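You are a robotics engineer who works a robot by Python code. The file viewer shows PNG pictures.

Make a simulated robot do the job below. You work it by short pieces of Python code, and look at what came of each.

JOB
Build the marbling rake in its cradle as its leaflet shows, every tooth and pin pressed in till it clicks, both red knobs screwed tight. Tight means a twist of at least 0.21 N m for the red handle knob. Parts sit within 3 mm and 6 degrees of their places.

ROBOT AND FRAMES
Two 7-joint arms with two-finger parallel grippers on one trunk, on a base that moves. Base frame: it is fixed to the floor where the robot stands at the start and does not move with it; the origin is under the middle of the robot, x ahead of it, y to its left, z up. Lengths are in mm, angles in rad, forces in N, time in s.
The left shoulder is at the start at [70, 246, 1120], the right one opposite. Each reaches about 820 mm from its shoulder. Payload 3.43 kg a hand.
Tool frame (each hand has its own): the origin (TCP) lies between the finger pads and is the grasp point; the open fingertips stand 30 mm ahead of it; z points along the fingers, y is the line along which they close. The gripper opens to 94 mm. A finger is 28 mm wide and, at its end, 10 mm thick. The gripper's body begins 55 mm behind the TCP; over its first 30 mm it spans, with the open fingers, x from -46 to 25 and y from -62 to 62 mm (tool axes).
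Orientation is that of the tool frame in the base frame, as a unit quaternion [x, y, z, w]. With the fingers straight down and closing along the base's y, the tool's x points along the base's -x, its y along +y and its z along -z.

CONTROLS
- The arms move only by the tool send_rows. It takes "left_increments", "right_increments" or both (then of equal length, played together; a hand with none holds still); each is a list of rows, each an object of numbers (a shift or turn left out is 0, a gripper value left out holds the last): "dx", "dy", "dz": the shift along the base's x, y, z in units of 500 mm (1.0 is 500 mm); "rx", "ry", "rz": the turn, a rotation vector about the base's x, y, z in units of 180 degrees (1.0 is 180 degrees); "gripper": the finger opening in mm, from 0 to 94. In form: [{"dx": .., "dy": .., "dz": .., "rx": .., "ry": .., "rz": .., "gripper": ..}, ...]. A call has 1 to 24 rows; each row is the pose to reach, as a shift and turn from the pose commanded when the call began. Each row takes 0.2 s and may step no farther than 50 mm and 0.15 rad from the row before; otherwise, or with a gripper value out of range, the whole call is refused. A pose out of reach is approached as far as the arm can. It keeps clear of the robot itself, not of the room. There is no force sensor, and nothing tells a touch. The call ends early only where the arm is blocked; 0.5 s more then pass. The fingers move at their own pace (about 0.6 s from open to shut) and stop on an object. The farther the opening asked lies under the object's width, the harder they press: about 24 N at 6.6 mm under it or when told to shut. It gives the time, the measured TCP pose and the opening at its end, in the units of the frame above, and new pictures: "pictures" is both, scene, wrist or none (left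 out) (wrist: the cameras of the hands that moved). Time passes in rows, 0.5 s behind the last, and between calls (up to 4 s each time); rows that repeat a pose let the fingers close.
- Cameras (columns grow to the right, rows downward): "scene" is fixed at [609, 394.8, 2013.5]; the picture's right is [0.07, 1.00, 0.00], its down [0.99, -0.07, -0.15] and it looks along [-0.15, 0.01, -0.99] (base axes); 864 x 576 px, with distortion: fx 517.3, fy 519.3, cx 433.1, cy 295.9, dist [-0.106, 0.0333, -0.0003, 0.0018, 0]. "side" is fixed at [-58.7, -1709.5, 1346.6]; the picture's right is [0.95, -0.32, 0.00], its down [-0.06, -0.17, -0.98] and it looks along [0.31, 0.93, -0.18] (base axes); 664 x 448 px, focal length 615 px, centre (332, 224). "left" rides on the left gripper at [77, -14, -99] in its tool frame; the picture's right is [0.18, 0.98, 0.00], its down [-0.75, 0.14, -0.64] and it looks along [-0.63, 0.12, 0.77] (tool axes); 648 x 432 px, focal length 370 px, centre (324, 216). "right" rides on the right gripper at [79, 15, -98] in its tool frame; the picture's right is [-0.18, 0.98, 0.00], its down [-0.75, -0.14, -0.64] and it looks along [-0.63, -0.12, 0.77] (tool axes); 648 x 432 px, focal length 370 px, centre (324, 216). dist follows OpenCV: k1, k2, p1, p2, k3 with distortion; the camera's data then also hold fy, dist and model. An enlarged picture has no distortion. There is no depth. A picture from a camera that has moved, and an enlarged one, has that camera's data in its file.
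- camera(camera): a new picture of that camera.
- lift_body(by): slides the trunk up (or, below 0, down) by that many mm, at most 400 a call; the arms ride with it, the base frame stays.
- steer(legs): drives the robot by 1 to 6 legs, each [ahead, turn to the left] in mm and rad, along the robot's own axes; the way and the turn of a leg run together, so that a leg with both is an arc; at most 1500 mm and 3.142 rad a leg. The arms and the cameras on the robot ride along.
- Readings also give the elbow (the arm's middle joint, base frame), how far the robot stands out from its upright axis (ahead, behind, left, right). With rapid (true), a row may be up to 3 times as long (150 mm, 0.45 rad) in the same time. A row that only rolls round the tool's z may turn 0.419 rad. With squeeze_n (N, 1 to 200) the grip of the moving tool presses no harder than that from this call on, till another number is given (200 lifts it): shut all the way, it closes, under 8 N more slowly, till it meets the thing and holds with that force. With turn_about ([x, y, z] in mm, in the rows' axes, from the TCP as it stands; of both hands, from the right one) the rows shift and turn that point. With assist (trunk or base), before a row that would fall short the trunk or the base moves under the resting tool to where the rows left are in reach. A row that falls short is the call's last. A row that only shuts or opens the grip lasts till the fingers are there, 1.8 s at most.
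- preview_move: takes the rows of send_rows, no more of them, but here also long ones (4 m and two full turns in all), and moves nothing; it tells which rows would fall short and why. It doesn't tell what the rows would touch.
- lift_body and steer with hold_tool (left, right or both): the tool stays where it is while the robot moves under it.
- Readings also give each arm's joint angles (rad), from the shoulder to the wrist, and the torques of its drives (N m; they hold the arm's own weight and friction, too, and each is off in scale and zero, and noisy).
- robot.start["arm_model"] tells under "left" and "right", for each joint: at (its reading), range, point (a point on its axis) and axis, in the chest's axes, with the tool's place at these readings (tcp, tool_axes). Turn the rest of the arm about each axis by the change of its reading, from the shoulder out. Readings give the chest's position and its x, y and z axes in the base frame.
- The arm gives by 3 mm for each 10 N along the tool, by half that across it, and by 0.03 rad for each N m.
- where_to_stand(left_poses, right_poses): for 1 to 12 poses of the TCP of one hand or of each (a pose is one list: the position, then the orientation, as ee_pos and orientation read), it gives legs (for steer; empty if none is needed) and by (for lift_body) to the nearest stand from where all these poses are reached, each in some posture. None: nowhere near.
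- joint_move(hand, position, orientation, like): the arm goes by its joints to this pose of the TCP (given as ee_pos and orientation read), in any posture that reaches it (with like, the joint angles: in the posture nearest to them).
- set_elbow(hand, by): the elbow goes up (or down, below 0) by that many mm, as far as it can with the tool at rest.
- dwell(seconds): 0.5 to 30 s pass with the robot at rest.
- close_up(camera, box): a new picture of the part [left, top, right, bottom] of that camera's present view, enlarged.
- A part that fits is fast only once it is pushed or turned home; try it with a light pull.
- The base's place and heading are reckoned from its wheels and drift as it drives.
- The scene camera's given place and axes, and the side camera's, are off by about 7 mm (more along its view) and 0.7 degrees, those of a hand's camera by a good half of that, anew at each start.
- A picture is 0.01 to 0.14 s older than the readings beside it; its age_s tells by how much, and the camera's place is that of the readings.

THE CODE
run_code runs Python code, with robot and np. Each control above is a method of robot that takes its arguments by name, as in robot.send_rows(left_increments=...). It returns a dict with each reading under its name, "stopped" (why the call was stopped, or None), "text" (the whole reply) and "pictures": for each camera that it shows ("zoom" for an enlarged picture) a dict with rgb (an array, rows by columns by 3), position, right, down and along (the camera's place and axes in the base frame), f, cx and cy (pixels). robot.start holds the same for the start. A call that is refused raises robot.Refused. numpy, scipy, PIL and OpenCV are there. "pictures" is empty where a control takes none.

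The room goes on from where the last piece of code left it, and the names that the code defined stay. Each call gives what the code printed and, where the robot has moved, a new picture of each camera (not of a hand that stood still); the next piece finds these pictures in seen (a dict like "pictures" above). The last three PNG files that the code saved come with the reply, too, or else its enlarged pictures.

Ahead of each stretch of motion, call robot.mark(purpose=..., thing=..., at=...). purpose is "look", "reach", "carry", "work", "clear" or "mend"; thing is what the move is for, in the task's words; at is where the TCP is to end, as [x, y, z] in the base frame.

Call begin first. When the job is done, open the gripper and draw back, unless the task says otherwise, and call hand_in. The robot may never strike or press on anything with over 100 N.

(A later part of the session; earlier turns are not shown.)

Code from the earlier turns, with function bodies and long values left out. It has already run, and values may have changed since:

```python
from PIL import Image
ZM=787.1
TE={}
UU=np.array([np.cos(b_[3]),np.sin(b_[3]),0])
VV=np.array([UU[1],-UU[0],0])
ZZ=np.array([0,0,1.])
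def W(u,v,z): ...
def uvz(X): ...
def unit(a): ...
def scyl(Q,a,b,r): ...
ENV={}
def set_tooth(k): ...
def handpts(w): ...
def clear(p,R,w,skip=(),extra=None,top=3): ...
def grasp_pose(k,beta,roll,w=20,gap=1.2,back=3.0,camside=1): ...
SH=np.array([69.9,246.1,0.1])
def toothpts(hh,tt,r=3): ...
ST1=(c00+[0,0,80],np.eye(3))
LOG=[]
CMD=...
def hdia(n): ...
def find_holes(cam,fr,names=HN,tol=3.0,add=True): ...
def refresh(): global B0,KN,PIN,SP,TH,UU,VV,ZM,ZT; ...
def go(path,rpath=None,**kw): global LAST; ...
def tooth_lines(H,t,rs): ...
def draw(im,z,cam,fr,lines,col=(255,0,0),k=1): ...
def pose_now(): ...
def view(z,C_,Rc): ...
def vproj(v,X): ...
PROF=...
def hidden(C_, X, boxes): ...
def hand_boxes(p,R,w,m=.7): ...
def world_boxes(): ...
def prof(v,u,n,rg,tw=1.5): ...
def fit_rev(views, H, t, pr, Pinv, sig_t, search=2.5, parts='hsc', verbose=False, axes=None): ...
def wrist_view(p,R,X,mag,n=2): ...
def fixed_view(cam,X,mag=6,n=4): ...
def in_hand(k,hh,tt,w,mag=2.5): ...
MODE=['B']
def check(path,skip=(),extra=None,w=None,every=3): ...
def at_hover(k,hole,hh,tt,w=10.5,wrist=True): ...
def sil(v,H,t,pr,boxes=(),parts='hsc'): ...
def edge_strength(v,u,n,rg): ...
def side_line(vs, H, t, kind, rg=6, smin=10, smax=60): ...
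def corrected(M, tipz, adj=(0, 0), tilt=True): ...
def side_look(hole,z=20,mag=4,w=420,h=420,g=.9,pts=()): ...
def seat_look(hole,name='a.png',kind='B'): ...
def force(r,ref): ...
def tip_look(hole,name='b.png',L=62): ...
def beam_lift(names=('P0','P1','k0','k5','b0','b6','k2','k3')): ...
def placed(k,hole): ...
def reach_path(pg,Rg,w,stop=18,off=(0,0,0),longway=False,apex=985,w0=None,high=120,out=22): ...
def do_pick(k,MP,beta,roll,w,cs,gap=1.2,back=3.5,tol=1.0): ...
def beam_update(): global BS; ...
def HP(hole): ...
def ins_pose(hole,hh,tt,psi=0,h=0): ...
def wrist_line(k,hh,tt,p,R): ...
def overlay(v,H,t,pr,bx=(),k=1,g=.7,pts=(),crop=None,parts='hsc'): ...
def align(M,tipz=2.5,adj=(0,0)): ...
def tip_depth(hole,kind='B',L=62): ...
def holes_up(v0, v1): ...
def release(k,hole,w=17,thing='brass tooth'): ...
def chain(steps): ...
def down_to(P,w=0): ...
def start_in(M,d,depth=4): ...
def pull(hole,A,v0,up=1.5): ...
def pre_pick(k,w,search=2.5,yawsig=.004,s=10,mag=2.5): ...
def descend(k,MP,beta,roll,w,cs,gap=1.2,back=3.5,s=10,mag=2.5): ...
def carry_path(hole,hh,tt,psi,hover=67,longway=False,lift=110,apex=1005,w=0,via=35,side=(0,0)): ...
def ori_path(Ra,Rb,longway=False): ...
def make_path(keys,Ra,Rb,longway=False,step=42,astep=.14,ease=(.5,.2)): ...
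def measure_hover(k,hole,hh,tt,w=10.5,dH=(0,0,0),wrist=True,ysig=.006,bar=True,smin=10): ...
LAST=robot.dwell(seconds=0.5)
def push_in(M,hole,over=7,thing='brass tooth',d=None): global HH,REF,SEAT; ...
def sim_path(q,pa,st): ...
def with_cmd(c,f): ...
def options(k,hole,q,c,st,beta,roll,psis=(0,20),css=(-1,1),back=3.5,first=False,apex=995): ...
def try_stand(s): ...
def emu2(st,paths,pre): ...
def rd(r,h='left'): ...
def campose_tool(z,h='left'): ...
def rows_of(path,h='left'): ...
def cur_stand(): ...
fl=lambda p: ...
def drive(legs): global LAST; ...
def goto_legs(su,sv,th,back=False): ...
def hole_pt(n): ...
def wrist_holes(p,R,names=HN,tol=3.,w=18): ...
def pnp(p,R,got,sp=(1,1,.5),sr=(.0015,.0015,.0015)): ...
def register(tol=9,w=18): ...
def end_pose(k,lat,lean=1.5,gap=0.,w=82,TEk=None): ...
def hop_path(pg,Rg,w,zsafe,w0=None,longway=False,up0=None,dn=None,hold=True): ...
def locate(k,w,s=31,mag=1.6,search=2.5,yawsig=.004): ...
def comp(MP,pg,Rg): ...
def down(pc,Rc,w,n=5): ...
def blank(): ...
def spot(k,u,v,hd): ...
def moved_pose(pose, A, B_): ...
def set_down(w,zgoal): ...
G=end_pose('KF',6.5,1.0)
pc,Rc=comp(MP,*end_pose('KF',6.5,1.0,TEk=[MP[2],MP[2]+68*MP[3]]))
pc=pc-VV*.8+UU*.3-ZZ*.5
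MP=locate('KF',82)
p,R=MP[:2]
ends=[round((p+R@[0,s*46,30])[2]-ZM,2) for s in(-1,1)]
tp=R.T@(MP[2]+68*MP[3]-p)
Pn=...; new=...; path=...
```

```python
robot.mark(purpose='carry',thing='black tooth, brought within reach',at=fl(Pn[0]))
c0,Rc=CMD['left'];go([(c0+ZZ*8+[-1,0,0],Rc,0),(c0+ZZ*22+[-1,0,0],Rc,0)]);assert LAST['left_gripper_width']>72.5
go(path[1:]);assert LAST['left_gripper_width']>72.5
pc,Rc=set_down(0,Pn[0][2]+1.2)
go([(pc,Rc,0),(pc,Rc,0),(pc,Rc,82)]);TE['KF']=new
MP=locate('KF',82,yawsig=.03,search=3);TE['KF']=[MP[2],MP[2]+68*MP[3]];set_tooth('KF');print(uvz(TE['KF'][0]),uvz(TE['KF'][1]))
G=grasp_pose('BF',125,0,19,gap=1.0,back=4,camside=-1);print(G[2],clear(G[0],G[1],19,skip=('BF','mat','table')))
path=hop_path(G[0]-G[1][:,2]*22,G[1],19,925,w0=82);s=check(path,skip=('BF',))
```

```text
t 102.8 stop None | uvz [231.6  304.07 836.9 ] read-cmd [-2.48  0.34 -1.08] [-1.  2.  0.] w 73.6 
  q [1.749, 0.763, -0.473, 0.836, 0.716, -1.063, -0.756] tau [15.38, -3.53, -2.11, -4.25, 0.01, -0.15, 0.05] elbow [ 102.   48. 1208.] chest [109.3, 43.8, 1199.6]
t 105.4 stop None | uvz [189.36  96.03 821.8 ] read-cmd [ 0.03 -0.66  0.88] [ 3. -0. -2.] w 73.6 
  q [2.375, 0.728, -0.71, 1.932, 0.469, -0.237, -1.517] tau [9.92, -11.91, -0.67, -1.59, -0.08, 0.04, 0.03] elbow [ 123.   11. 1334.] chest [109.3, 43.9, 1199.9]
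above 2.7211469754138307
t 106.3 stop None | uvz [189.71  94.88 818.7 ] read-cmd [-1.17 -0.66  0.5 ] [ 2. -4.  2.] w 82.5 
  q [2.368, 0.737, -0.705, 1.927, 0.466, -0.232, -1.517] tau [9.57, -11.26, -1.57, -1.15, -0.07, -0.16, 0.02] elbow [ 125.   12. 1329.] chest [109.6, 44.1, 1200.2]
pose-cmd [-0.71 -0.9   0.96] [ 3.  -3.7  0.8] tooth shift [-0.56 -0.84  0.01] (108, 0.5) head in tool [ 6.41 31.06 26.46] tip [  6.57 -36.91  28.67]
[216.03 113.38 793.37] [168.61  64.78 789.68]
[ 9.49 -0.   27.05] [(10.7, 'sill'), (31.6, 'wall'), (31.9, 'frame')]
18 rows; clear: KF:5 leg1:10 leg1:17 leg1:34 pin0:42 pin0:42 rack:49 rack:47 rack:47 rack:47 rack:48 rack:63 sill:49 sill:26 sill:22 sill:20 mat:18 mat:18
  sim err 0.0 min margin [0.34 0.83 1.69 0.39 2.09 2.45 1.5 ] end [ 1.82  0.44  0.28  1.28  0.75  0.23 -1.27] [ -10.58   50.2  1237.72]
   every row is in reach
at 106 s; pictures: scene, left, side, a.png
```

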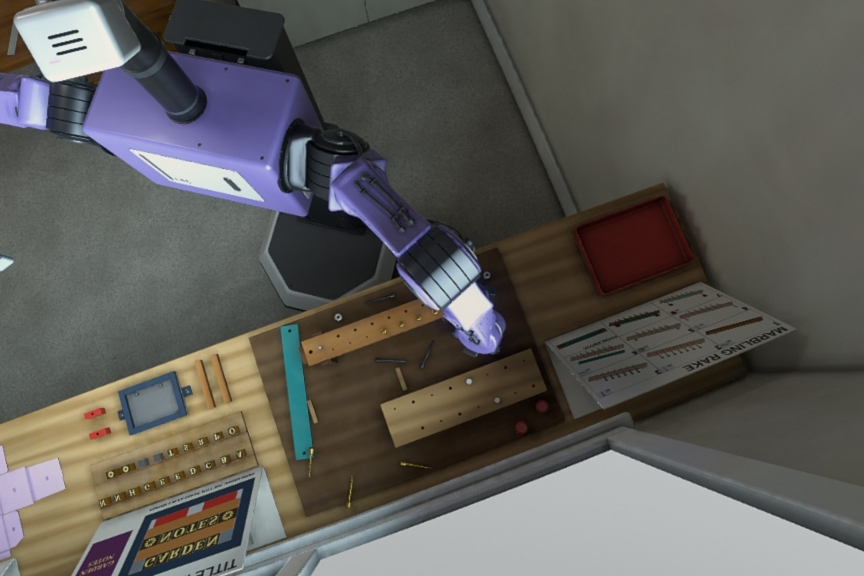

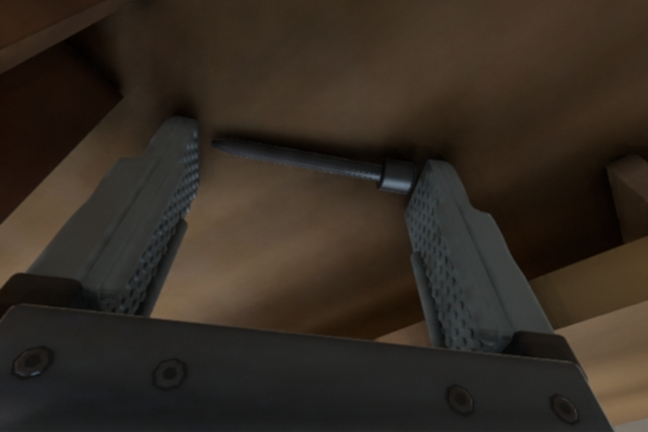

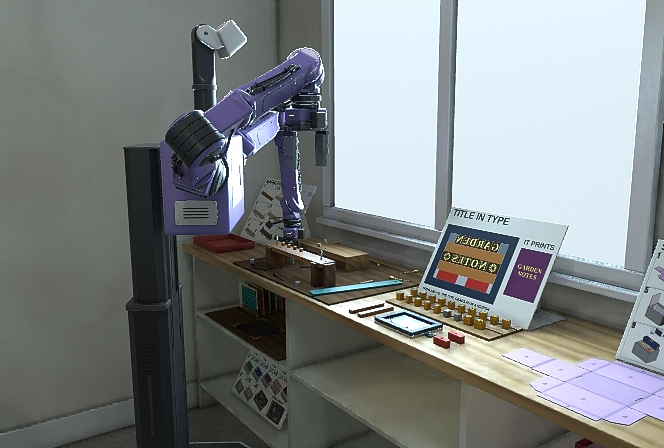

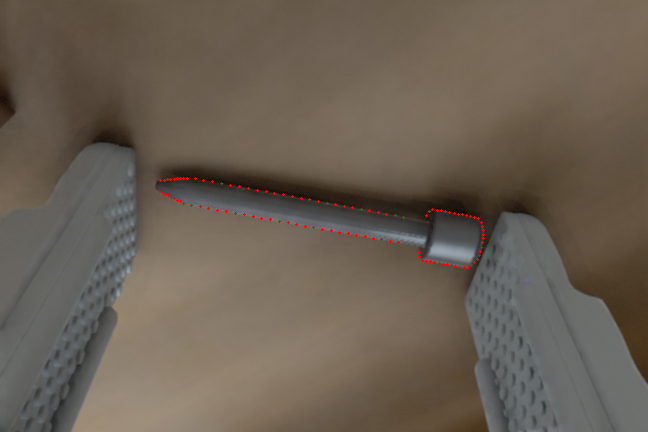

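```python
robot.mark(purpose='reach',thing='brass tooth under the sill',at=fl(G[0]))
go(path,squeeze_n=200);MP=pre_pick('BF',18.6,s=20)
```

```text
t 110.5 stop None | uvz [-203.26  327.49  836.  ] read-cmd [-0.35  1.2  -1.11] [-2. -1. -6.] w 19.5 
  q [1.827, 0.422, 0.244, 1.281, 0.679, 0.213, -1.164] tau [22.14, -1.54, 2.53, -3.03, -0.17, 0.27, 0.04] elbow [ -14.   48. 1238.] chest [109.6, 44.3, 1199.8]
pose-cmd [-0.45  0.29 -0.72] [-0.1 -0.9 -4. ] tooth shift [ 1.72 -1.06 -0.01] yaw mrad -2.4 (92, 0.99)
at 110 s; pictures: scene, left, side, a.png
```

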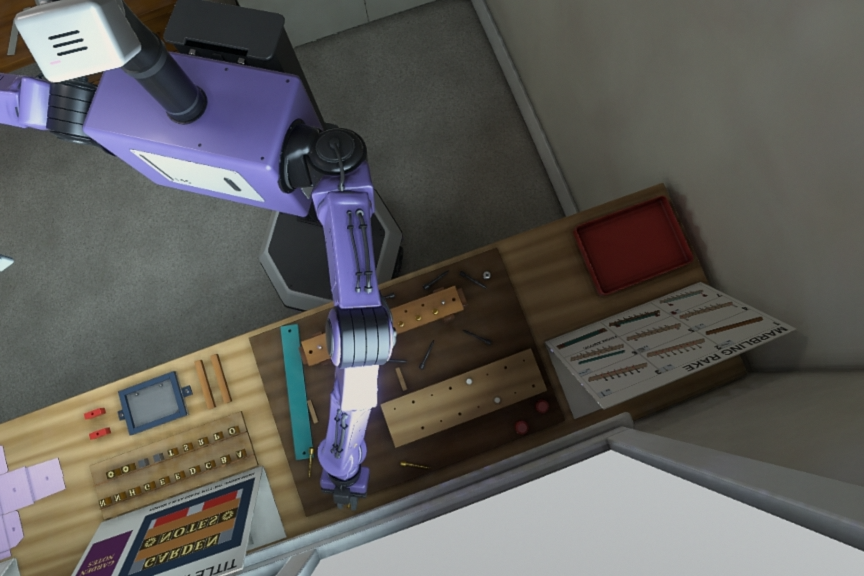

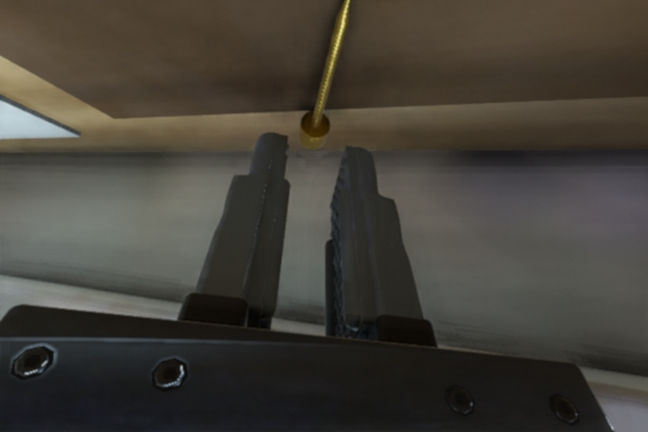

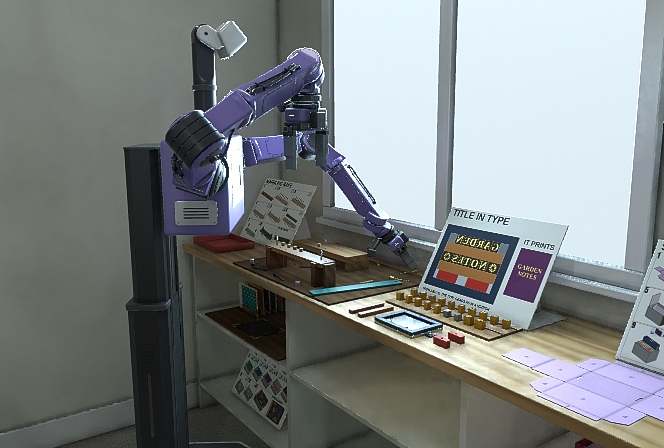

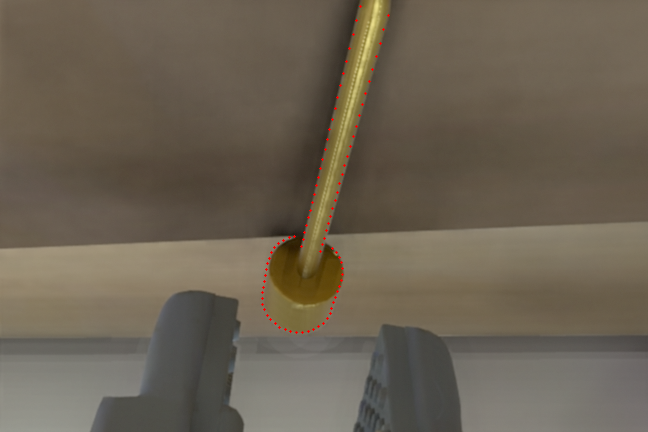

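```python
import inspect
print({k:(np.round(uvz(v[0]),1),np.round(uvz(v[1]),1)) if isinstance(v,(tuple,list)) else v for k,v in TE.items()})
```

```text
{'BA': (array([-75.1,  31.5, 793.6]), array([-42.5,  90.9, 788. ])), 'BB': (array([-88.6, 110.1, 793.5]), array([-24. ,  89.6, 788. ])), 'BC': (array([ 30.8, 102.7, 793.5]), array([ 60. ,  42. , 787.9])), 'BD': (array([198.7, 131.3, 793.5]), array([264.5, 116.3, 787.9])), 'BE': (array([-254.4,  204.7,  802.2]), array([-284.2,  264. ,  787.4])), 'BF': (array([-215.1,  348.9,  793.2]), array([-185.2,  288.2,  787.9])), 'BG': (array([-66.2, 303.8, 793.5]), array([ -7.9, 338.1, 787.9])), 'KA': (array([ 40.7, -70.6, 793.3]), array([-26.9, -76.5, 789.6])), 'KB': (array([123.6, -62.2, 793.3]), array([189.1, -80.7, 789.6])), 'KC': (array([216.4, -61.9, 793.3]), array([259. ,  -9.1, 789.6])), 'KD': (array([-41.3,  62.5, 793.3]), array([ 21.3,  88.4, 789.6])), 'KE': (array([ 49.2, 111.4, 793.4]), array([ 97.1,  63.2, 789.7])), 'KF': (array([216. , 113.4, 793.4]), array([168.6,  64.8, 789.7]))}
at 110 s; pictures: none, as the robot has not moved
```

```python
r=robot.camera(camera='left');Image.fromarray(r['pictures']['left']['rgb']).save('a.png')
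r=robot.camera(camera='scene');Image.fromarray(r['pictures']['scene']['rgb']).save('b.png')
```

```text
at 110 s; pictures: a.png, b.png
```

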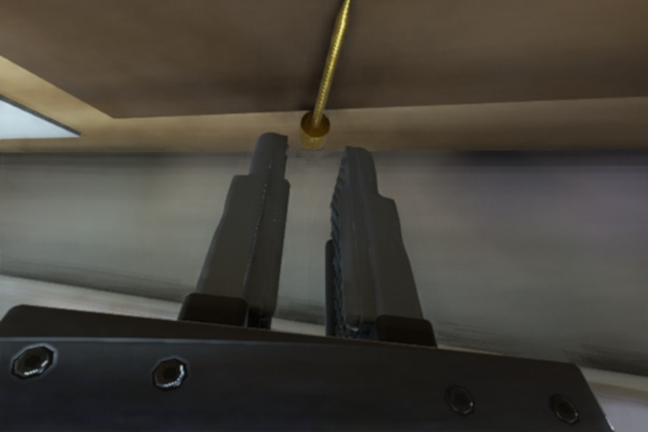

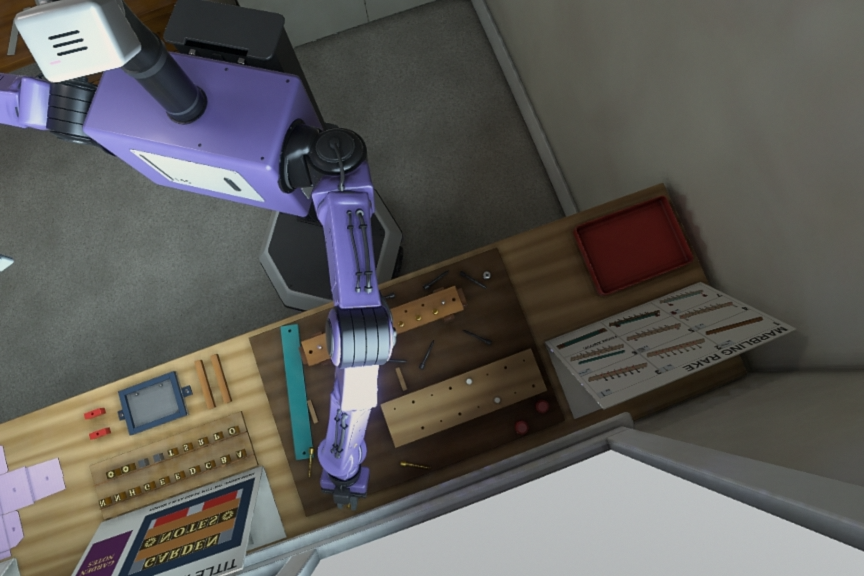

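```python
p,R,H2,t2=MP
print(uvz(H2),uvz(TE['BF'][0]))
# keep only the sideways part of the wrist correction; along the tooth the scene camera is better
H0,T0=TE['BF'];t0=unit(T0-H0);d=H2-H0;d=d-t0*(d@t0)*.7
MPf=(p,R,H0+d,t2)
print(clear(*grasp_pose('BF',125,0,19,gap=1.0,back=4,camside=-1)[:2],19,skip=('BF',),top=4))
h3,t3,hh=descend('BF',MPf,125,0,19,-1,gap=1.0,back=4,s=20)
print(force(LAST,LOG[-2]))
```

```text
[-216.57  350.21  793.2 ] [-215.06  348.87  793.21]
[(1.0, 'mat'), (6.1, 'table'), (10.7, 'sill'), (31.6, 'wall')]
t 111.7 stop None | uvz [-212.33  341.38  819.5 ] read-cmd [ 0.88 -0.07 -1.34] [-2. -2. -7.] w 19.5 
  q [1.744, 0.354, 0.209, 1.145, 0.763, 0.141, -1.141] tau [22.25, -2.1, 1.46, -3.76, 0.05, 0.1, 0.11] elbow [ -33.   46. 1216.] chest [109.8, 44.3, 1199.8]
head in tool [ 8.42  1.21 27.94] wanted [ 9.56 -0.   27.14] (91, 0.99)
[-0.4 -1.3  1. ]
at 112 s; pictures: scene, left, side, a.png
```

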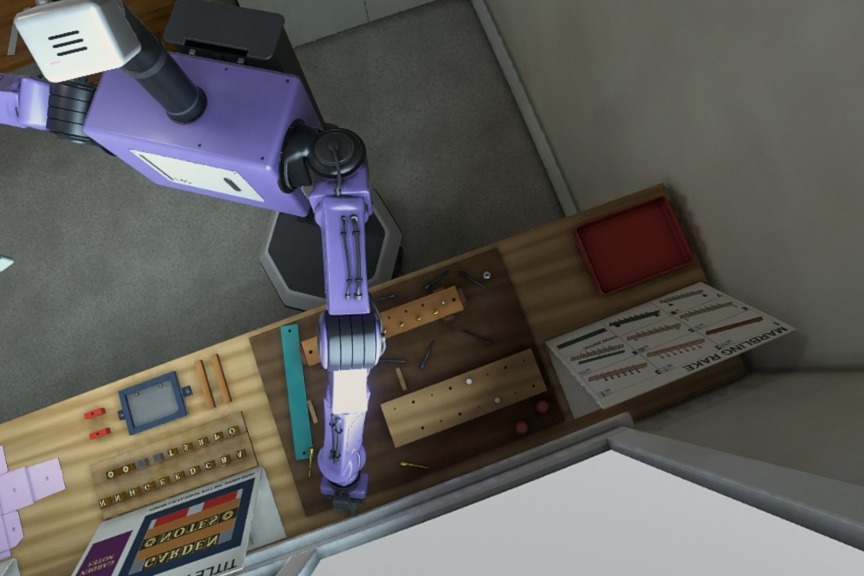

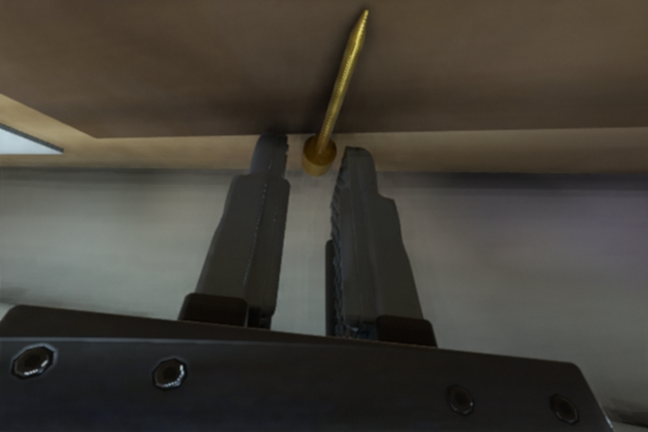

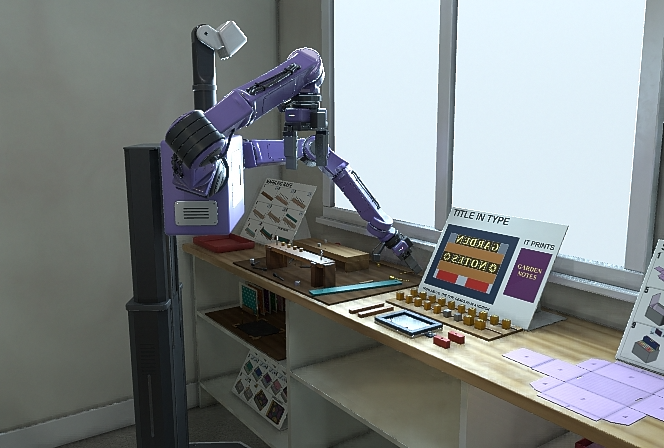

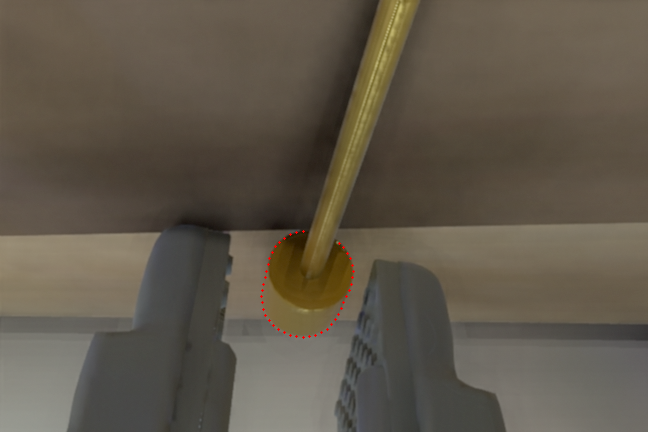

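```python
pc,Rc=CMD['left'];go([(pc,Rc,0)])
p,R=pose_now();HH=h3*[1,0,1];TT=unit(t3*[1,0,1])
A=[p+R@HH,p+R@(HH+68*TT)];print(uvz(A[0]),uvz(A[1]))
def spoth(k,u,v,hd):
    t=np.array([np.cos(np.radians(hd)),np.sin(np.radians(hd)),0]);c=uvz(W(u,v,0)+31*t);return spot(k,c[0],c[1],hd)
Bf=spoth('BF',-135,128,106);print(uvz(Bf[0]),uvz(Bf[1]))
pb,Rb=moved_pose((p,R),A,Bf);print(uvz(pb),Rb[:,2]@UU,Rb[:,2]@VV,clear(pb,Rb,19,skip=('BF',),top=5))
print(np.degrees(np.arctan2(UU[1],UU[0])),np.degrees(np.arctan2(VV[1],VV[0])))
print(options(pb,Rb) if False else '')
print(list(ENV))
```

```text
t 112.3 stop None | uvz [-212.16  341.53  819.7 ] read-cmd [ 0.98  0.13 -1.14] [-3. -2. -5.] w 10.7 
  q [1.744, 0.353, 0.208, 1.143, 0.764, 0.14, -1.141] tau [22.18, -1.81, 1.67, -3.75, -0.06, 0.22, 0.07] elbow [ -33.   46. 1216.] chest [109.6, 44.3, 1199.8]
[-217.13  350.49  793.27] [-186.99  289.77  787.98]
[-135.    128.    793.57] [-67.2  128.74 788.  ]
[-123.72  128.15  820.48] -0.6361281725820142 -0.007630518570578587 [(1.3, 'mat'), (6.1, 'rack'), (6.4, 'table'), (21.5, 'rackleg0'), (34.1, 'rest1')]
106.6227959797294 16.6227959797294

['table', 'mat', 'beam', 'leg-1', 'stop-1', 'stud-1', 'leg1', 'stop1', 'stud1', 'rack', 'rackleg0', 'rackleg1', 'rest1', 'rest0', 'sill', 'frame', 'glass', 'frameL', 'mull', 'wall', 'leaf', 'title', 'teal', 'sp0', 'pin0', 'knob0', 'knobstem0', 'sp1', 'pin1', 'knob1', 'knobstem1', 'BA', 'BB', 'BC', 'BD', 'BE', 'BF', 'BG', 'KA', 'KB', 'KC', 'KD', 'KE', 'KF']
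at 112 s; pictures: scene, left, side, 1029_zoom.png
```

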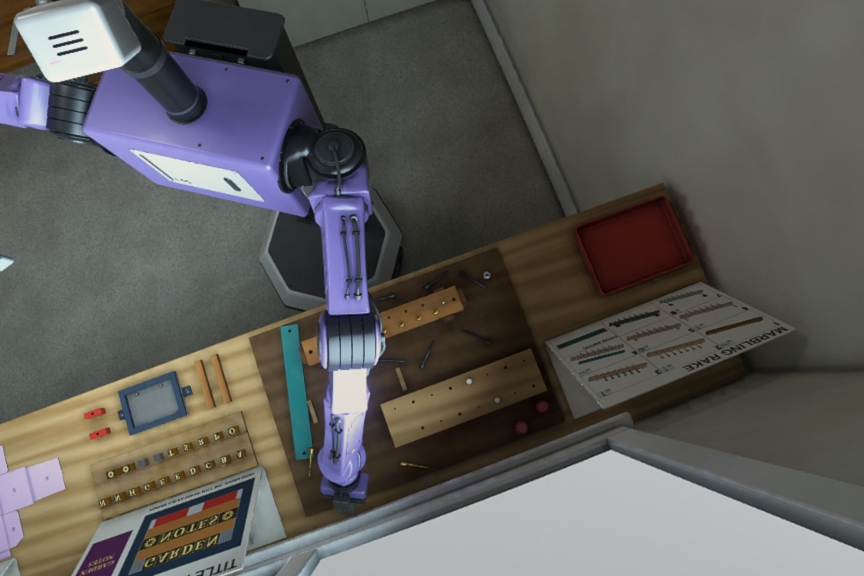

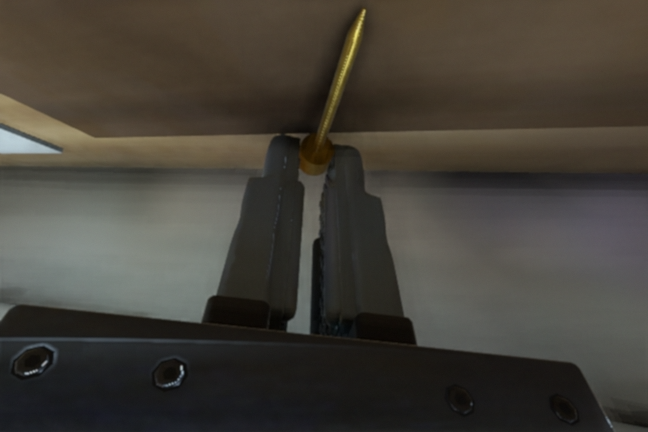

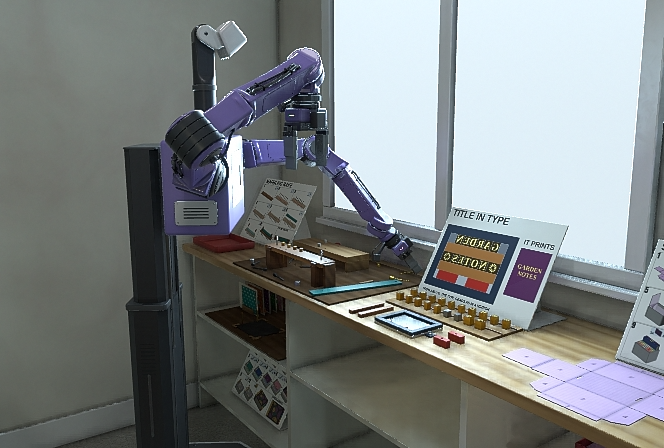

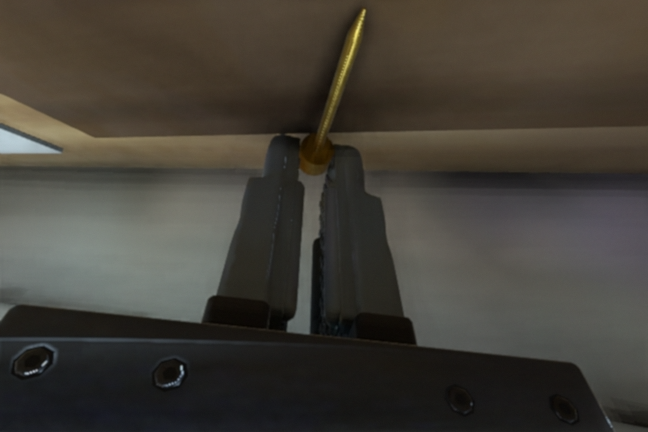

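```python
for (u,v,hd) in [(-135,128,106),(-140,122,106),(-140,124,112),(-145,126,116),(-140,120,100)]:
    Bf=spoth('BF',u,v,hd);pb,Rb=moved_pose((p,R),A,Bf);print(u,v,hd,uvz(Bf[1]).round(),clear(pb,Rb,19,skip=('BF','mat','table'),top=4))
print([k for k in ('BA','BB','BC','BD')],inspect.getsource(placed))
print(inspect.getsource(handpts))
```

```text
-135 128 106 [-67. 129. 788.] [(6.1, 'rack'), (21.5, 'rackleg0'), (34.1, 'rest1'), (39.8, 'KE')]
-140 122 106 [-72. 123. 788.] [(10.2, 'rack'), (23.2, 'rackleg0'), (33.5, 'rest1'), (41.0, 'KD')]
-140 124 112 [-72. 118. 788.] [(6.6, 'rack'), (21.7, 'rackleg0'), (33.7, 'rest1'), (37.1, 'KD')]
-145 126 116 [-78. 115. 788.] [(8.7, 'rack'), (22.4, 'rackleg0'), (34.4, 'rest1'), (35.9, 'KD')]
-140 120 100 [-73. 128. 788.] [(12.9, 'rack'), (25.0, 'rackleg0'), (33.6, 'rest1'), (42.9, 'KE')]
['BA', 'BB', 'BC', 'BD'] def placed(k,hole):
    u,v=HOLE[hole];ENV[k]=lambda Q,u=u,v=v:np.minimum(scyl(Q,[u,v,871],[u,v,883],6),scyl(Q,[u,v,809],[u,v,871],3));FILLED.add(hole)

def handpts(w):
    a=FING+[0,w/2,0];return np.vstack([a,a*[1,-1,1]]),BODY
at 112 s; pictures: none, as the robot has not moved
```

```python
Bf=spoth('BF',-140,121,101);pb,Rb=moved_pose((p,R),A,Bf)
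MPn=(p,R)
pbc,Rbc=pb+ZZ*4,Rb
c0,Rc0=CMD['left']
back=unit(-Rc0[:,2]*[1,1,0])
keys=[(c0,0,0,0),(c0+ZZ*8+back*3,0,0,0),(c0+ZZ*25+back*28,0,0,0),(c0+ZZ*75+back*75,.2,.2,0),(pbc+ZZ*85+VV*15,.9,.9,0),(pbc+ZZ*40,1,1,0),(pbc,1,1,0)]
path=make_path(keys,Rc0,Rbc);path+=[path[-1]]
s=check(path,skip=('BF','mat','table'),extra=toothpts(HH,TT,1.5),w=11)
```

```text
14 rows; clear: sill:16 sill:24 sill:36 sill:59 rack:58 rack:50 rack:43 rack:37 rack:34 rack:30 rack:31 rack:21 rack:15 rack:15
  sim err 0.0 min margin [0.56 0.8  2.31 0.58 2.15 2.48 1.16] end [ 2.02  1.05  0.26  1.8   0.11 -0.37 -1.84] [ 162.66   26.25 1239.08]
   every row is in reach
at 112 s; pictures: scene, side
```

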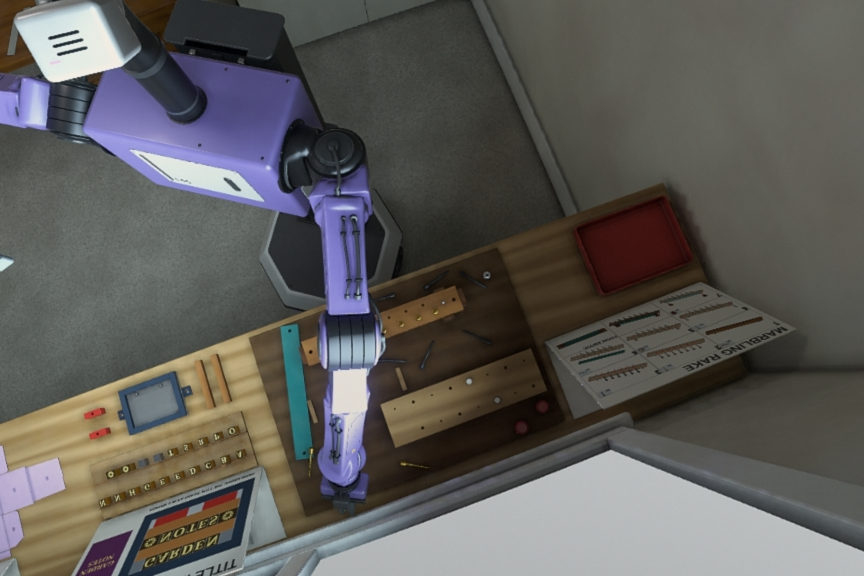

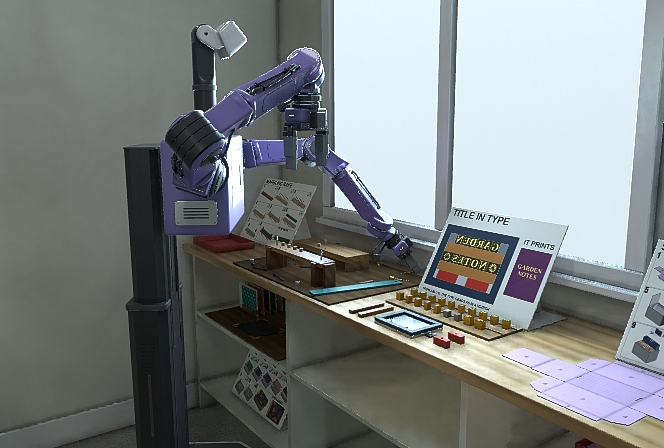

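```python
robot.mark(purpose='carry',thing='brass tooth',at=fl(pb))
go(path)
p1,R1=pose_now();print('above goal',p1[2]-pb[2],'head',uvz(p1+R1@HH),'tip',uvz(p1+R1@(HH+68*TT)))
```

```text
t 115.5 stop None | uvz [-128.27  121.86  826.  ] read-cmd [-0.4   0.4   1.52] [-0. -1. -1.] w 10.7 
  q [2.039, 1.037, 0.232, 1.808, 0.161, -0.367, -1.888] tau [13.34, -5.59, 4.78, -0.52, 0.2, -0.12, 0.04] elbow [ 163.   23. 1243.] chest [109.2, 43.6, 1199.7]
above goal 5.351664620385691 head [-139.4   120.49  798.92] tip [-71.94 127.15 793.61]
at 115 s; pictures: scene, left, side, 1034_zoom.png
```

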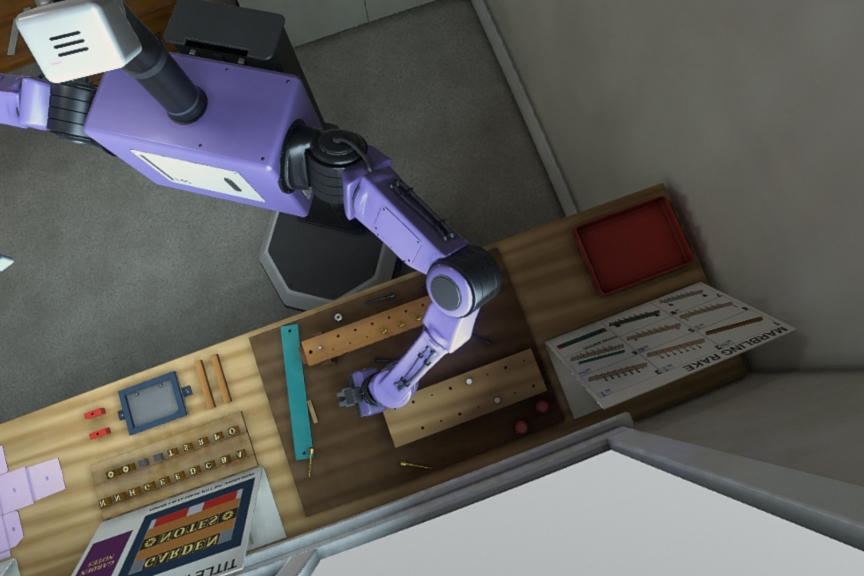

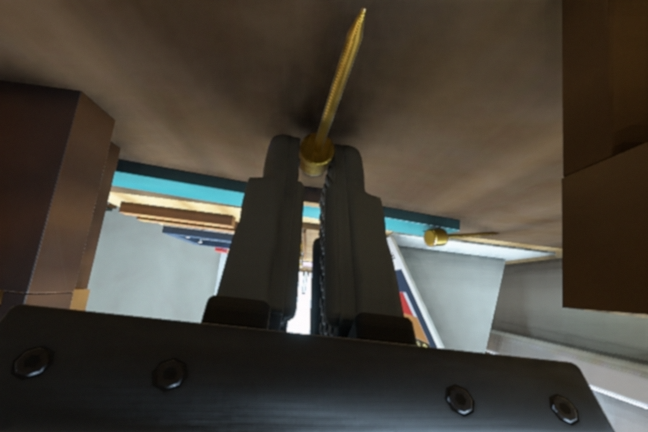

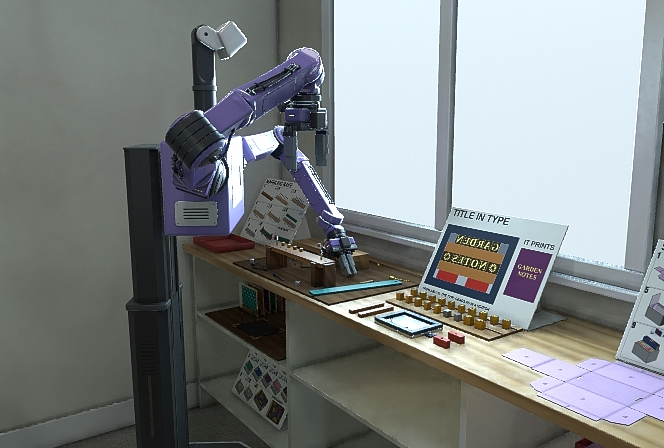

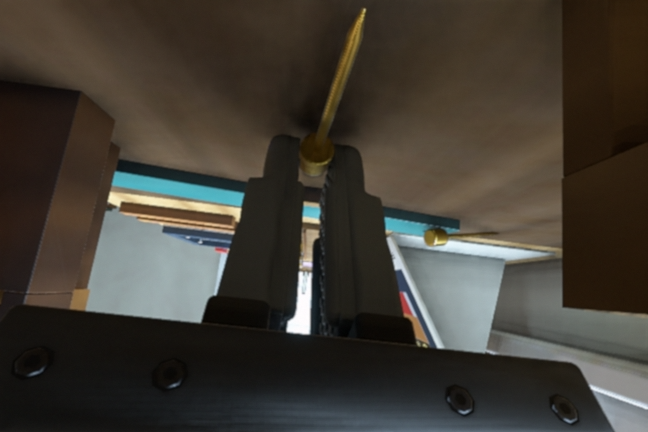

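```python
c0,Rc=CMD['left'];c1=c0-ZZ*4.6
go([(c1,Rc,0),(c1,Rc,0),(c1,Rc,0),(c1,Rc,19)])
p2,R2=pose_now();print('above goal',p2[2]-pb[2])
H=p2+R2@HH;t=R2@TT;t=unit(t*[1,1,0]);TE['BF']=[H*[1,1,0]+ZZ*(ZM+6.5),(H+67.8*t)*[1,1,0]+ZZ*(ZM+.93)];set_tooth('BF');print(uvz(TE['BF'][0]),uvz(TE['BF'][1]))
for be in (65,75,83.5):
  for ro in (-8,0,8):
    G=grasp_pose('BG',be,ro,19,1.2,3.5,-1)
    Bg=spoth('BG',-135,78,104);pq,Rq=moved_pose(G[:2],TE['BG'],Bg)
    print(be,ro,G[2].round(1),clear(G[0],G[1],19,skip=('BG','mat','table'),top=2),clear(pq,Rq,19,skip=('BG','mat','table'),top=3))
blank()
```

```text
t 116.5 stop None | uvz [-127.82  122.1   821.8 ] read-cmd [-0.3   0.9   1.92] [-1. -1. -4.] w 18.7 
  q [2.016, 1.042, 0.248, 1.798, 0.161, -0.367, -1.895] tau [13.31, -5.83, 4.86, -0.54, 0.23, -0.25, 0.07] elbow [ 165.   21. 1236.] chest [109.0, 43.6, 1199.7]
above goal 0.4461787982968417
[-138.33  120.3   793.57] [-70.87 127.06 788.  ]
65 -8 [ 8.7  0.  35.4] [(7.2, 'rack'), (9.4, 'rackleg0')] [(-4.7, 'beam'), (-0.6, 'stop-1'), (5.5, 'leg-1')]
65 0 [ 9.8  0.  33.2] [(13.9, 'rack'), (13.9, 'rackleg0')] [(1.8, 'beam'), (9.4, 'stop-1'), (10.2, 'leg-1')]
65 8 [ 8.7  0.  35.4] [(11.7, 'sill'), (17.6, 'rackleg0')] [(13.7, 'beam'), (16.2, 'BF'), (18.7, 'leg-1')]
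75 -8 [11.   0.  31.7] [(7.3, 'rack'), (9.3, 'rackleg0')] [(-4.1, 'beam'), (-0.2, 'stop-1'), (2.6, 'leg-1')]
75 0 [11.6  0.  29.3] [(13.9, 'rack'), (13.9, 'rackleg0')] [(1.9, 'beam'), (6.9, 'leg-1'), (9.9, 'stop-1')]
75 8 [11.   0.  31.7] [(4.0, 'sill'), (15.2, 'frame')] [(14.4, 'beam'), (16.1, 'leg-1'), (16.2, 'BF')]
83.5 -8 [11.7 -0.  28. ] [(7.0, 'rack'), (9.6, 'rackleg0')] [(-2.9, 'beam'), (0.7, 'leg-1'), (10.8, 'stop-1')]
83.5 0 [12.  -0.  25.6] [(8.2, 'sill'), (14.0, 'rack')] [(2.9, 'beam'), (5.4, 'leg-1'), (15.6, 'stop-1')]
83.5 8 [11.7  0.  28. ] [(-3.9, 'sill'), (5.5, 'frame')] [(15.0, 'leg-1'), (16.2, 'BF'), (16.8, 'beam')]
at 117 s; pictures: scene, left, side, a.png
```

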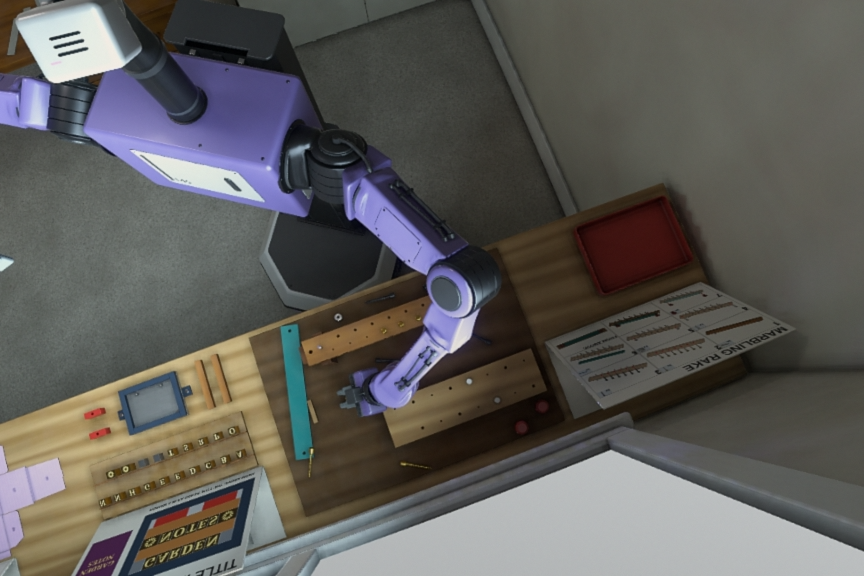

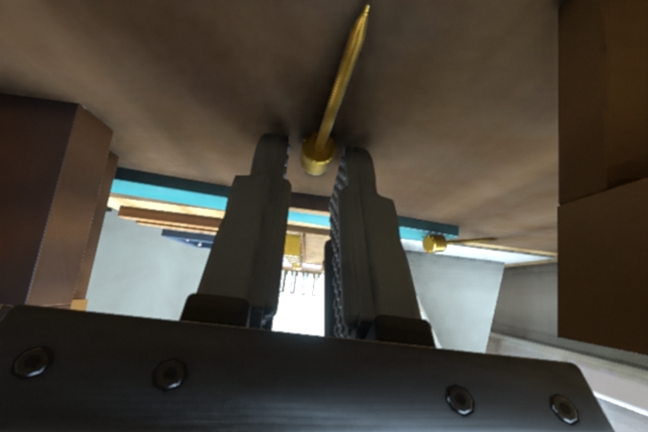

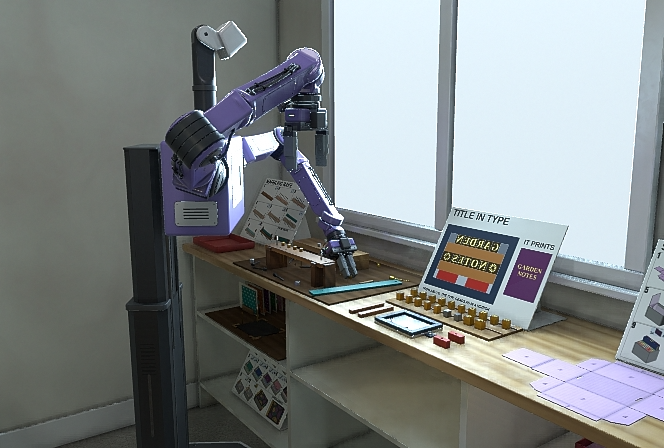

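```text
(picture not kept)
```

```python
G=grasp_pose('BG',75,0,19,1.2,3.5,-1)
res=[]
old=TE['BG']
for u in range(-190,-100,10):
  for v in range(80,175,8):
    for hd in (76,90,104):
      Bg=spoth('BG',u,v,hd);pq,Rq=moved_pose(G[:2],old,Bg)
      c=clear(pq,Rq,19,skip=('BG','mat','table'),extra=toothpts(G[2],G[1].T@unit(old[1]-old[0]),1.5),top=1)[0]
      # later pick of BF must stay clear of it too
      H,Tp=uvz(Bg[0]),uvz(Bg[1]);t=unit(Tp-H);GF=grasp_pose('BF',83.5,0,19,1.2,3.5,-1);f,b=handpts(19);Q=uvz(GF[0]+np.vstack([f,b])@GF[1].T)
      d=np.minimum(scyl(Q,H-6*t,H+6*t,6),scyl(Q,H,H+68*t,1.5)).min()
      res.append((round(min(c[0],d),1),u,v,hd,c))
res.sort(reverse=True)
for r_ in res[:25]: print(r_)
print([r_ for r_ in res if r_[2]<115][:8])
```

```text
(np.float64(24.7), -170, 168, 90, (26.9, 'rest0'))
(np.float64(23.9), -160, 168, 104, (25.8, 'BF'))
(23.8, -170, 168, 104, (23.8, 'rest0'))
(np.float64(23.4), -170, 168, 76, (25.7, 'rest0'))
(np.float64(23.1), -160, 168, 90, (25.4, 'BF'))
(np.float64(22.2), -160, 168, 76, (24.6, 'BF'))
(19.9, -150, 168, 90, (19.9, 'rackleg0'))
(19.5, -150, 168, 76, (19.5, 'BF'))
(18.0, -180, 168, 76, (18.0, 'rest0'))
(17.3, -150, 168, 104, (17.3, 'rackleg0'))
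(17.1, -180, 168, 90, (17.1, 'rest0'))
(np.float64(17.0), -170, 160, 90, (23.7, 'BF'))
(np.float64(16.9), -170, 160, 104, (23.5, 'rest0'))
(16.9, -180, 160, 90, (16.9, 'rest0'))
(np.float64(15.9), -160, 160, 104, (19.0, 'BF'))
(np.float64(15.8), -170, 160, 76, (21.7, 'rest0'))
(np.float64(15.2), -160, 160, 90, (17.9, 'BF'))
(np.float64(14.9), -150, 160, 104, (15.1, 'BF'))
(14.4, -140, 168, 76, (14.4, 'BF'))
(np.float64(14.2), -150, 160, 90, (14.9, 'BF'))
(np.float64(14.2), -160, 160, 76, (17.8, 'BF'))
(14.0, -180, 168, 104, (14.0, 'rest0'))
(13.6, -180, 160, 104, (13.6, 'rest0'))
(13.2, -180, 160, 76, (13.2, 'rest0'))
(12.7, -150, 160, 76, (12.7, 'BF'))
[(9.3, -180, 80, 104, (9.3, 'beam')), (np.float64(8.0), -180, 88, 104, (12.3, 'rest0')), (7.8, -170, 80, 104, (7.8, 'beam')), (6.9, -130, 88, 104, (6.9, 'BF')), (6.3, -160, 80, 104, (6.3, 'beam')), (np.float64(6.2), -140, 88, 104, (6.5, 'BF')), (6.0, -120, 88, 104, (6.0, 'leg-1')), (np.float64(5.7), -180, 80, 90, (6.0, 'beam'))]
at 117 s; pictures: none, as the robot has not moved
```

```python
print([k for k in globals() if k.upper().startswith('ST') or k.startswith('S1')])
# a typical insertion state at stand 1
idx=[i for i,l in enumerate(LOG) if abs(l['robot x, y, heading'][0])<400]
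for i,l in enumerate(LOG):
    pp,RR=rd(l)
    if RR[2,2]>-.3 and pp[2]<900: last_i=i
l=LOG[last_i];print(last_i,l['robot x, y, heading'],l['left_joint angles'],l['chest'] if 'chest' in l else [k for k in l.keys()])
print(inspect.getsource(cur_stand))
```

```text
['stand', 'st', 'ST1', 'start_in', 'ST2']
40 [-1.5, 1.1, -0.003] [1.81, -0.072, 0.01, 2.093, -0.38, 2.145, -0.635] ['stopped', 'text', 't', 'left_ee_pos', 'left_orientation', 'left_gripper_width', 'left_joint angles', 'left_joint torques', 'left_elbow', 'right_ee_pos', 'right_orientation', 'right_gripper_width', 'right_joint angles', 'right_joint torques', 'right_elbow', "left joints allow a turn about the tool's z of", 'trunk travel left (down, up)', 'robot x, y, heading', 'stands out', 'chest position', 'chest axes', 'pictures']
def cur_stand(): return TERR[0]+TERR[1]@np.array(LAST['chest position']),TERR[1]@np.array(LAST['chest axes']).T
at 117 s; pictures: none, as the robot has not moved
```

```python
print(ST1[0],uvz(ST1[0]+ST1[1]@SH),LOG[40]['chest position'])
q40=LOG[40]['left_joint angles'];c40=rd(LOG[40]);c40=(c40[0],c40[1])
# pose at that time without the present registration
from scipy.spatial.transform import Rotation as Rot
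c40=(np.array(LOG[40]['left_ee_pos']),Rot.from_quat(LOG[40]['left_orientation']).as_matrix())
st1=(np.array(LOG[40]['chest position']),np.array(LOG[40]['chest axes']).T)
old=TE['BG']
for (u,v,hd) in [(-165,164,95),(-165,164,80),(-180,82,104)]:
    TE['BG']=spoth('BG',u,v,hd);print(u,v,hd);o=options('BG','b1',q40,c40,st1,83.5,0,psis=(0,))
TE['BG']=old
o=options('BF','b2',q40,c40,st1,83.5,0,psis=(0,))
```

```text
[   0.3    0.5 1199.9] [  78.02 -409.6  1200.  ] [-0.5, -0.8, 1201.6]
-165 164 95
  BG b1 none
-165 164 80
  BG b1 none
-180 82 104
  BG b1 {'n': 43, 'cs': 1, 'lw': False, 'lw2': False, 'psi': 0, 'mg': array([0.69, 0.34, 1.6 , 0.19, 1.27, 0.62, 1.01]), 'sc': 77, 'ez': 1160, 'q': array([ 1.72,  0.19,  0.38,  2.  , -0.61,  2.24,  2.  ])}
  BG b1 {'n': 82, 'cs': -1, 'lw': True, 'lw2': True, 'psi': 0, 'mg': array([0.72, 0.19, 1.04, 0.19, 1.92, 0.72, 1.  ]), 'sc': 52, 'ez': 1110, 'q': array([ 1.82, -0.14,  0.19,  2.  , -0.22,  2.08, -0.76])}
  BF b2 {'n': 44, 'cs': 1, 'lw': False, 'lw2': False, 'psi': 0, 'mg': array([0.67, 0.34, 1.67, 0.2 , 1.16, 0.6 , 1.05]), 'sc': 77, 'ez': 1153, 'q': array([ 1.72,  0.34,  0.34,  2.06, -0.77,  2.26,  1.95])}
  BF b2 {'n': 82, 'cs': -1, 'lw': True, 'lw2': True, 'psi': 0, 'mg': array([0.7 , 0.25, 1.12, 0.2 , 1.78, 0.72, 1.19]), 'sc': 60, 'ez': 1118, 'q': array([ 1.82, -0.11,  0.11,  2.06, -0.29,  2.1 , -0.69])}
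at 117 s; pictures: none, as the robot has not moved
```

```python
old=TE['BG'];res=[]
def hp_other(k,roll=0,cs=1):
    G_=grasp_pose(k,83.5,roll,19,1.2,3.5,cs);f,b=handpts(19);return uvz(G_[0]+np.vstack([f,b])@G_[1].T)
QO=[hp_other('BF'),hp_other('KD',4),hp_other('KE')]
for u in range(-190,-30,10):
  for v in range(72,132,6):
    for hd in (76,90,104,116):
      TE['BG']=spoth('BG',u,v,hd);H,Tp=uvz(TE['BG'][0]),uvz(TE['BG'][1]);t=unit(Tp-H)
      sd=lambda Q:np.minimum(scyl(Q,H-6*t,H+6*t,6),scyl(Q,H,H+68*t,1.5)).min()
      d=sd(QO[0])
      if d<5: continue
      for ro in (0,4):
        G_=grasp_pose('BG',83.5,ro,19,1.2,3.5,-1)
        c=clear(G_[0],G_[1],19,skip=('BG','mat','table'),extra=toothpts(G_[2],G_[1].T@unit(TE['BG'][1]-TE['BG'][0]),1.5),top=1)[0]
        res.append((round(float(min(c[0],d)),1),u,v,hd,ro,c))
TE['BG']=old
res.sort(reverse=True)
for r_ in res[:16]: print(r_)
```

```text
(14.3, -180, 84, 116, 4, (15.9, 'rest0'))
(13.4, -90, 90, 90, 4, (13.4, 'beam'))
(12.4, -90, 90, 104, 4, (12.4, 'rest1'))
(12.2, -90, 84, 104, 4, (12.2, 'leg-1'))
(12.2, -100, 90, 90, 4, (12.2, 'leg-1'))
(12.0, -180, 84, 104, 4, (13.0, 'rest0'))
(11.9, -180, 78, 104, 4, (11.9, 'beam'))
(11.5, -170, 78, 116, 4, (11.5, 'beam'))
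(11.5, -180, 78, 116, 4, (11.5, 'beam'))
(11.0, -170, 78, 104, 4, (11.0, 'leg-1'))
(10.8, -100, 84, 104, 4, (10.8, 'leg-1'))
(10.8, -110, 84, 104, 4, (10.8, 'leg-1'))
(10.8, -120, 84, 104, 4, (10.8, 'leg-1'))
(10.8, -130, 84, 104, 4, (10.8, 'BF'))
(10.7, -160, 78, 116, 4, (10.7, 'leg-1'))
(10.6, -130, 78, 116, 4, (10.6, 'leg-1'))
at 117 s; pictures: none, as the robot has not moved
```

```python
G=grasp_pose('BG',80,0,19,1.2,3.5,-1);print(G[2],clear(G[0],G[1],19,skip=('BG','mat','table')))
c0,Rc0=CMD['left'];ps=G[0]-G[1][:,2]*20
keys=[(c0,0,0,19),(c0+ZZ*14+UU*3,0,0,19),(c0+ZZ*45+UU*3,.05,.05,19),((c0+ps)/2+ZZ*85-UU*22,.6,.6,19),(ps-G[1][:,2]*45-VV*4,1,1,19),(ps,1,1,19)]
path=make_path(keys,Rc0,G[1]);path+=[path[-1]]
s=check(path,skip=('mat','table'))
# re-verify BG with the scene camera
MODE[0]='B';H,Tp=TE['BG'];t=unit(Tp-H);v=fixed_view('scene',H+30*t);bx=world_boxes()
H2,t2,q=fit_rev([(v,bx)],H,t,PROF['B'],np.diag([1/2,1/2,1/.01]),np.array([.02,.001]),search=2);print(H2-H,np.cross(t,t2)[2],q)
Image.fromarray(overlay(v,H2,t2,PROF['B'],bx)).save('a.png')
```

```text
[11.97  0.   27.14] [(10.8, 'sill'), (13.9, 'rack'), (13.9, 'rackleg0')]
11 rows; clear: BF:4 BF:24 BF:47 rack:56 rack:51 rack:38 rack:16 rack:12 rack:13 sill:12 sill:12
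  sim err 0.0 min margin [0.65 0.73 2.4  0.65 2.72 1.99 1.15] end [ 1.86  0.33 -0.08  1.09  0.06 -0.86 -1.51] [ -30.19   43.41 1250.52]
   every row is in reach
[ 0.18 -0.12  0.  ] 0.0014730020127649845 (110, 0.69)
at 117 s; pictures: scene, side, a.png
```

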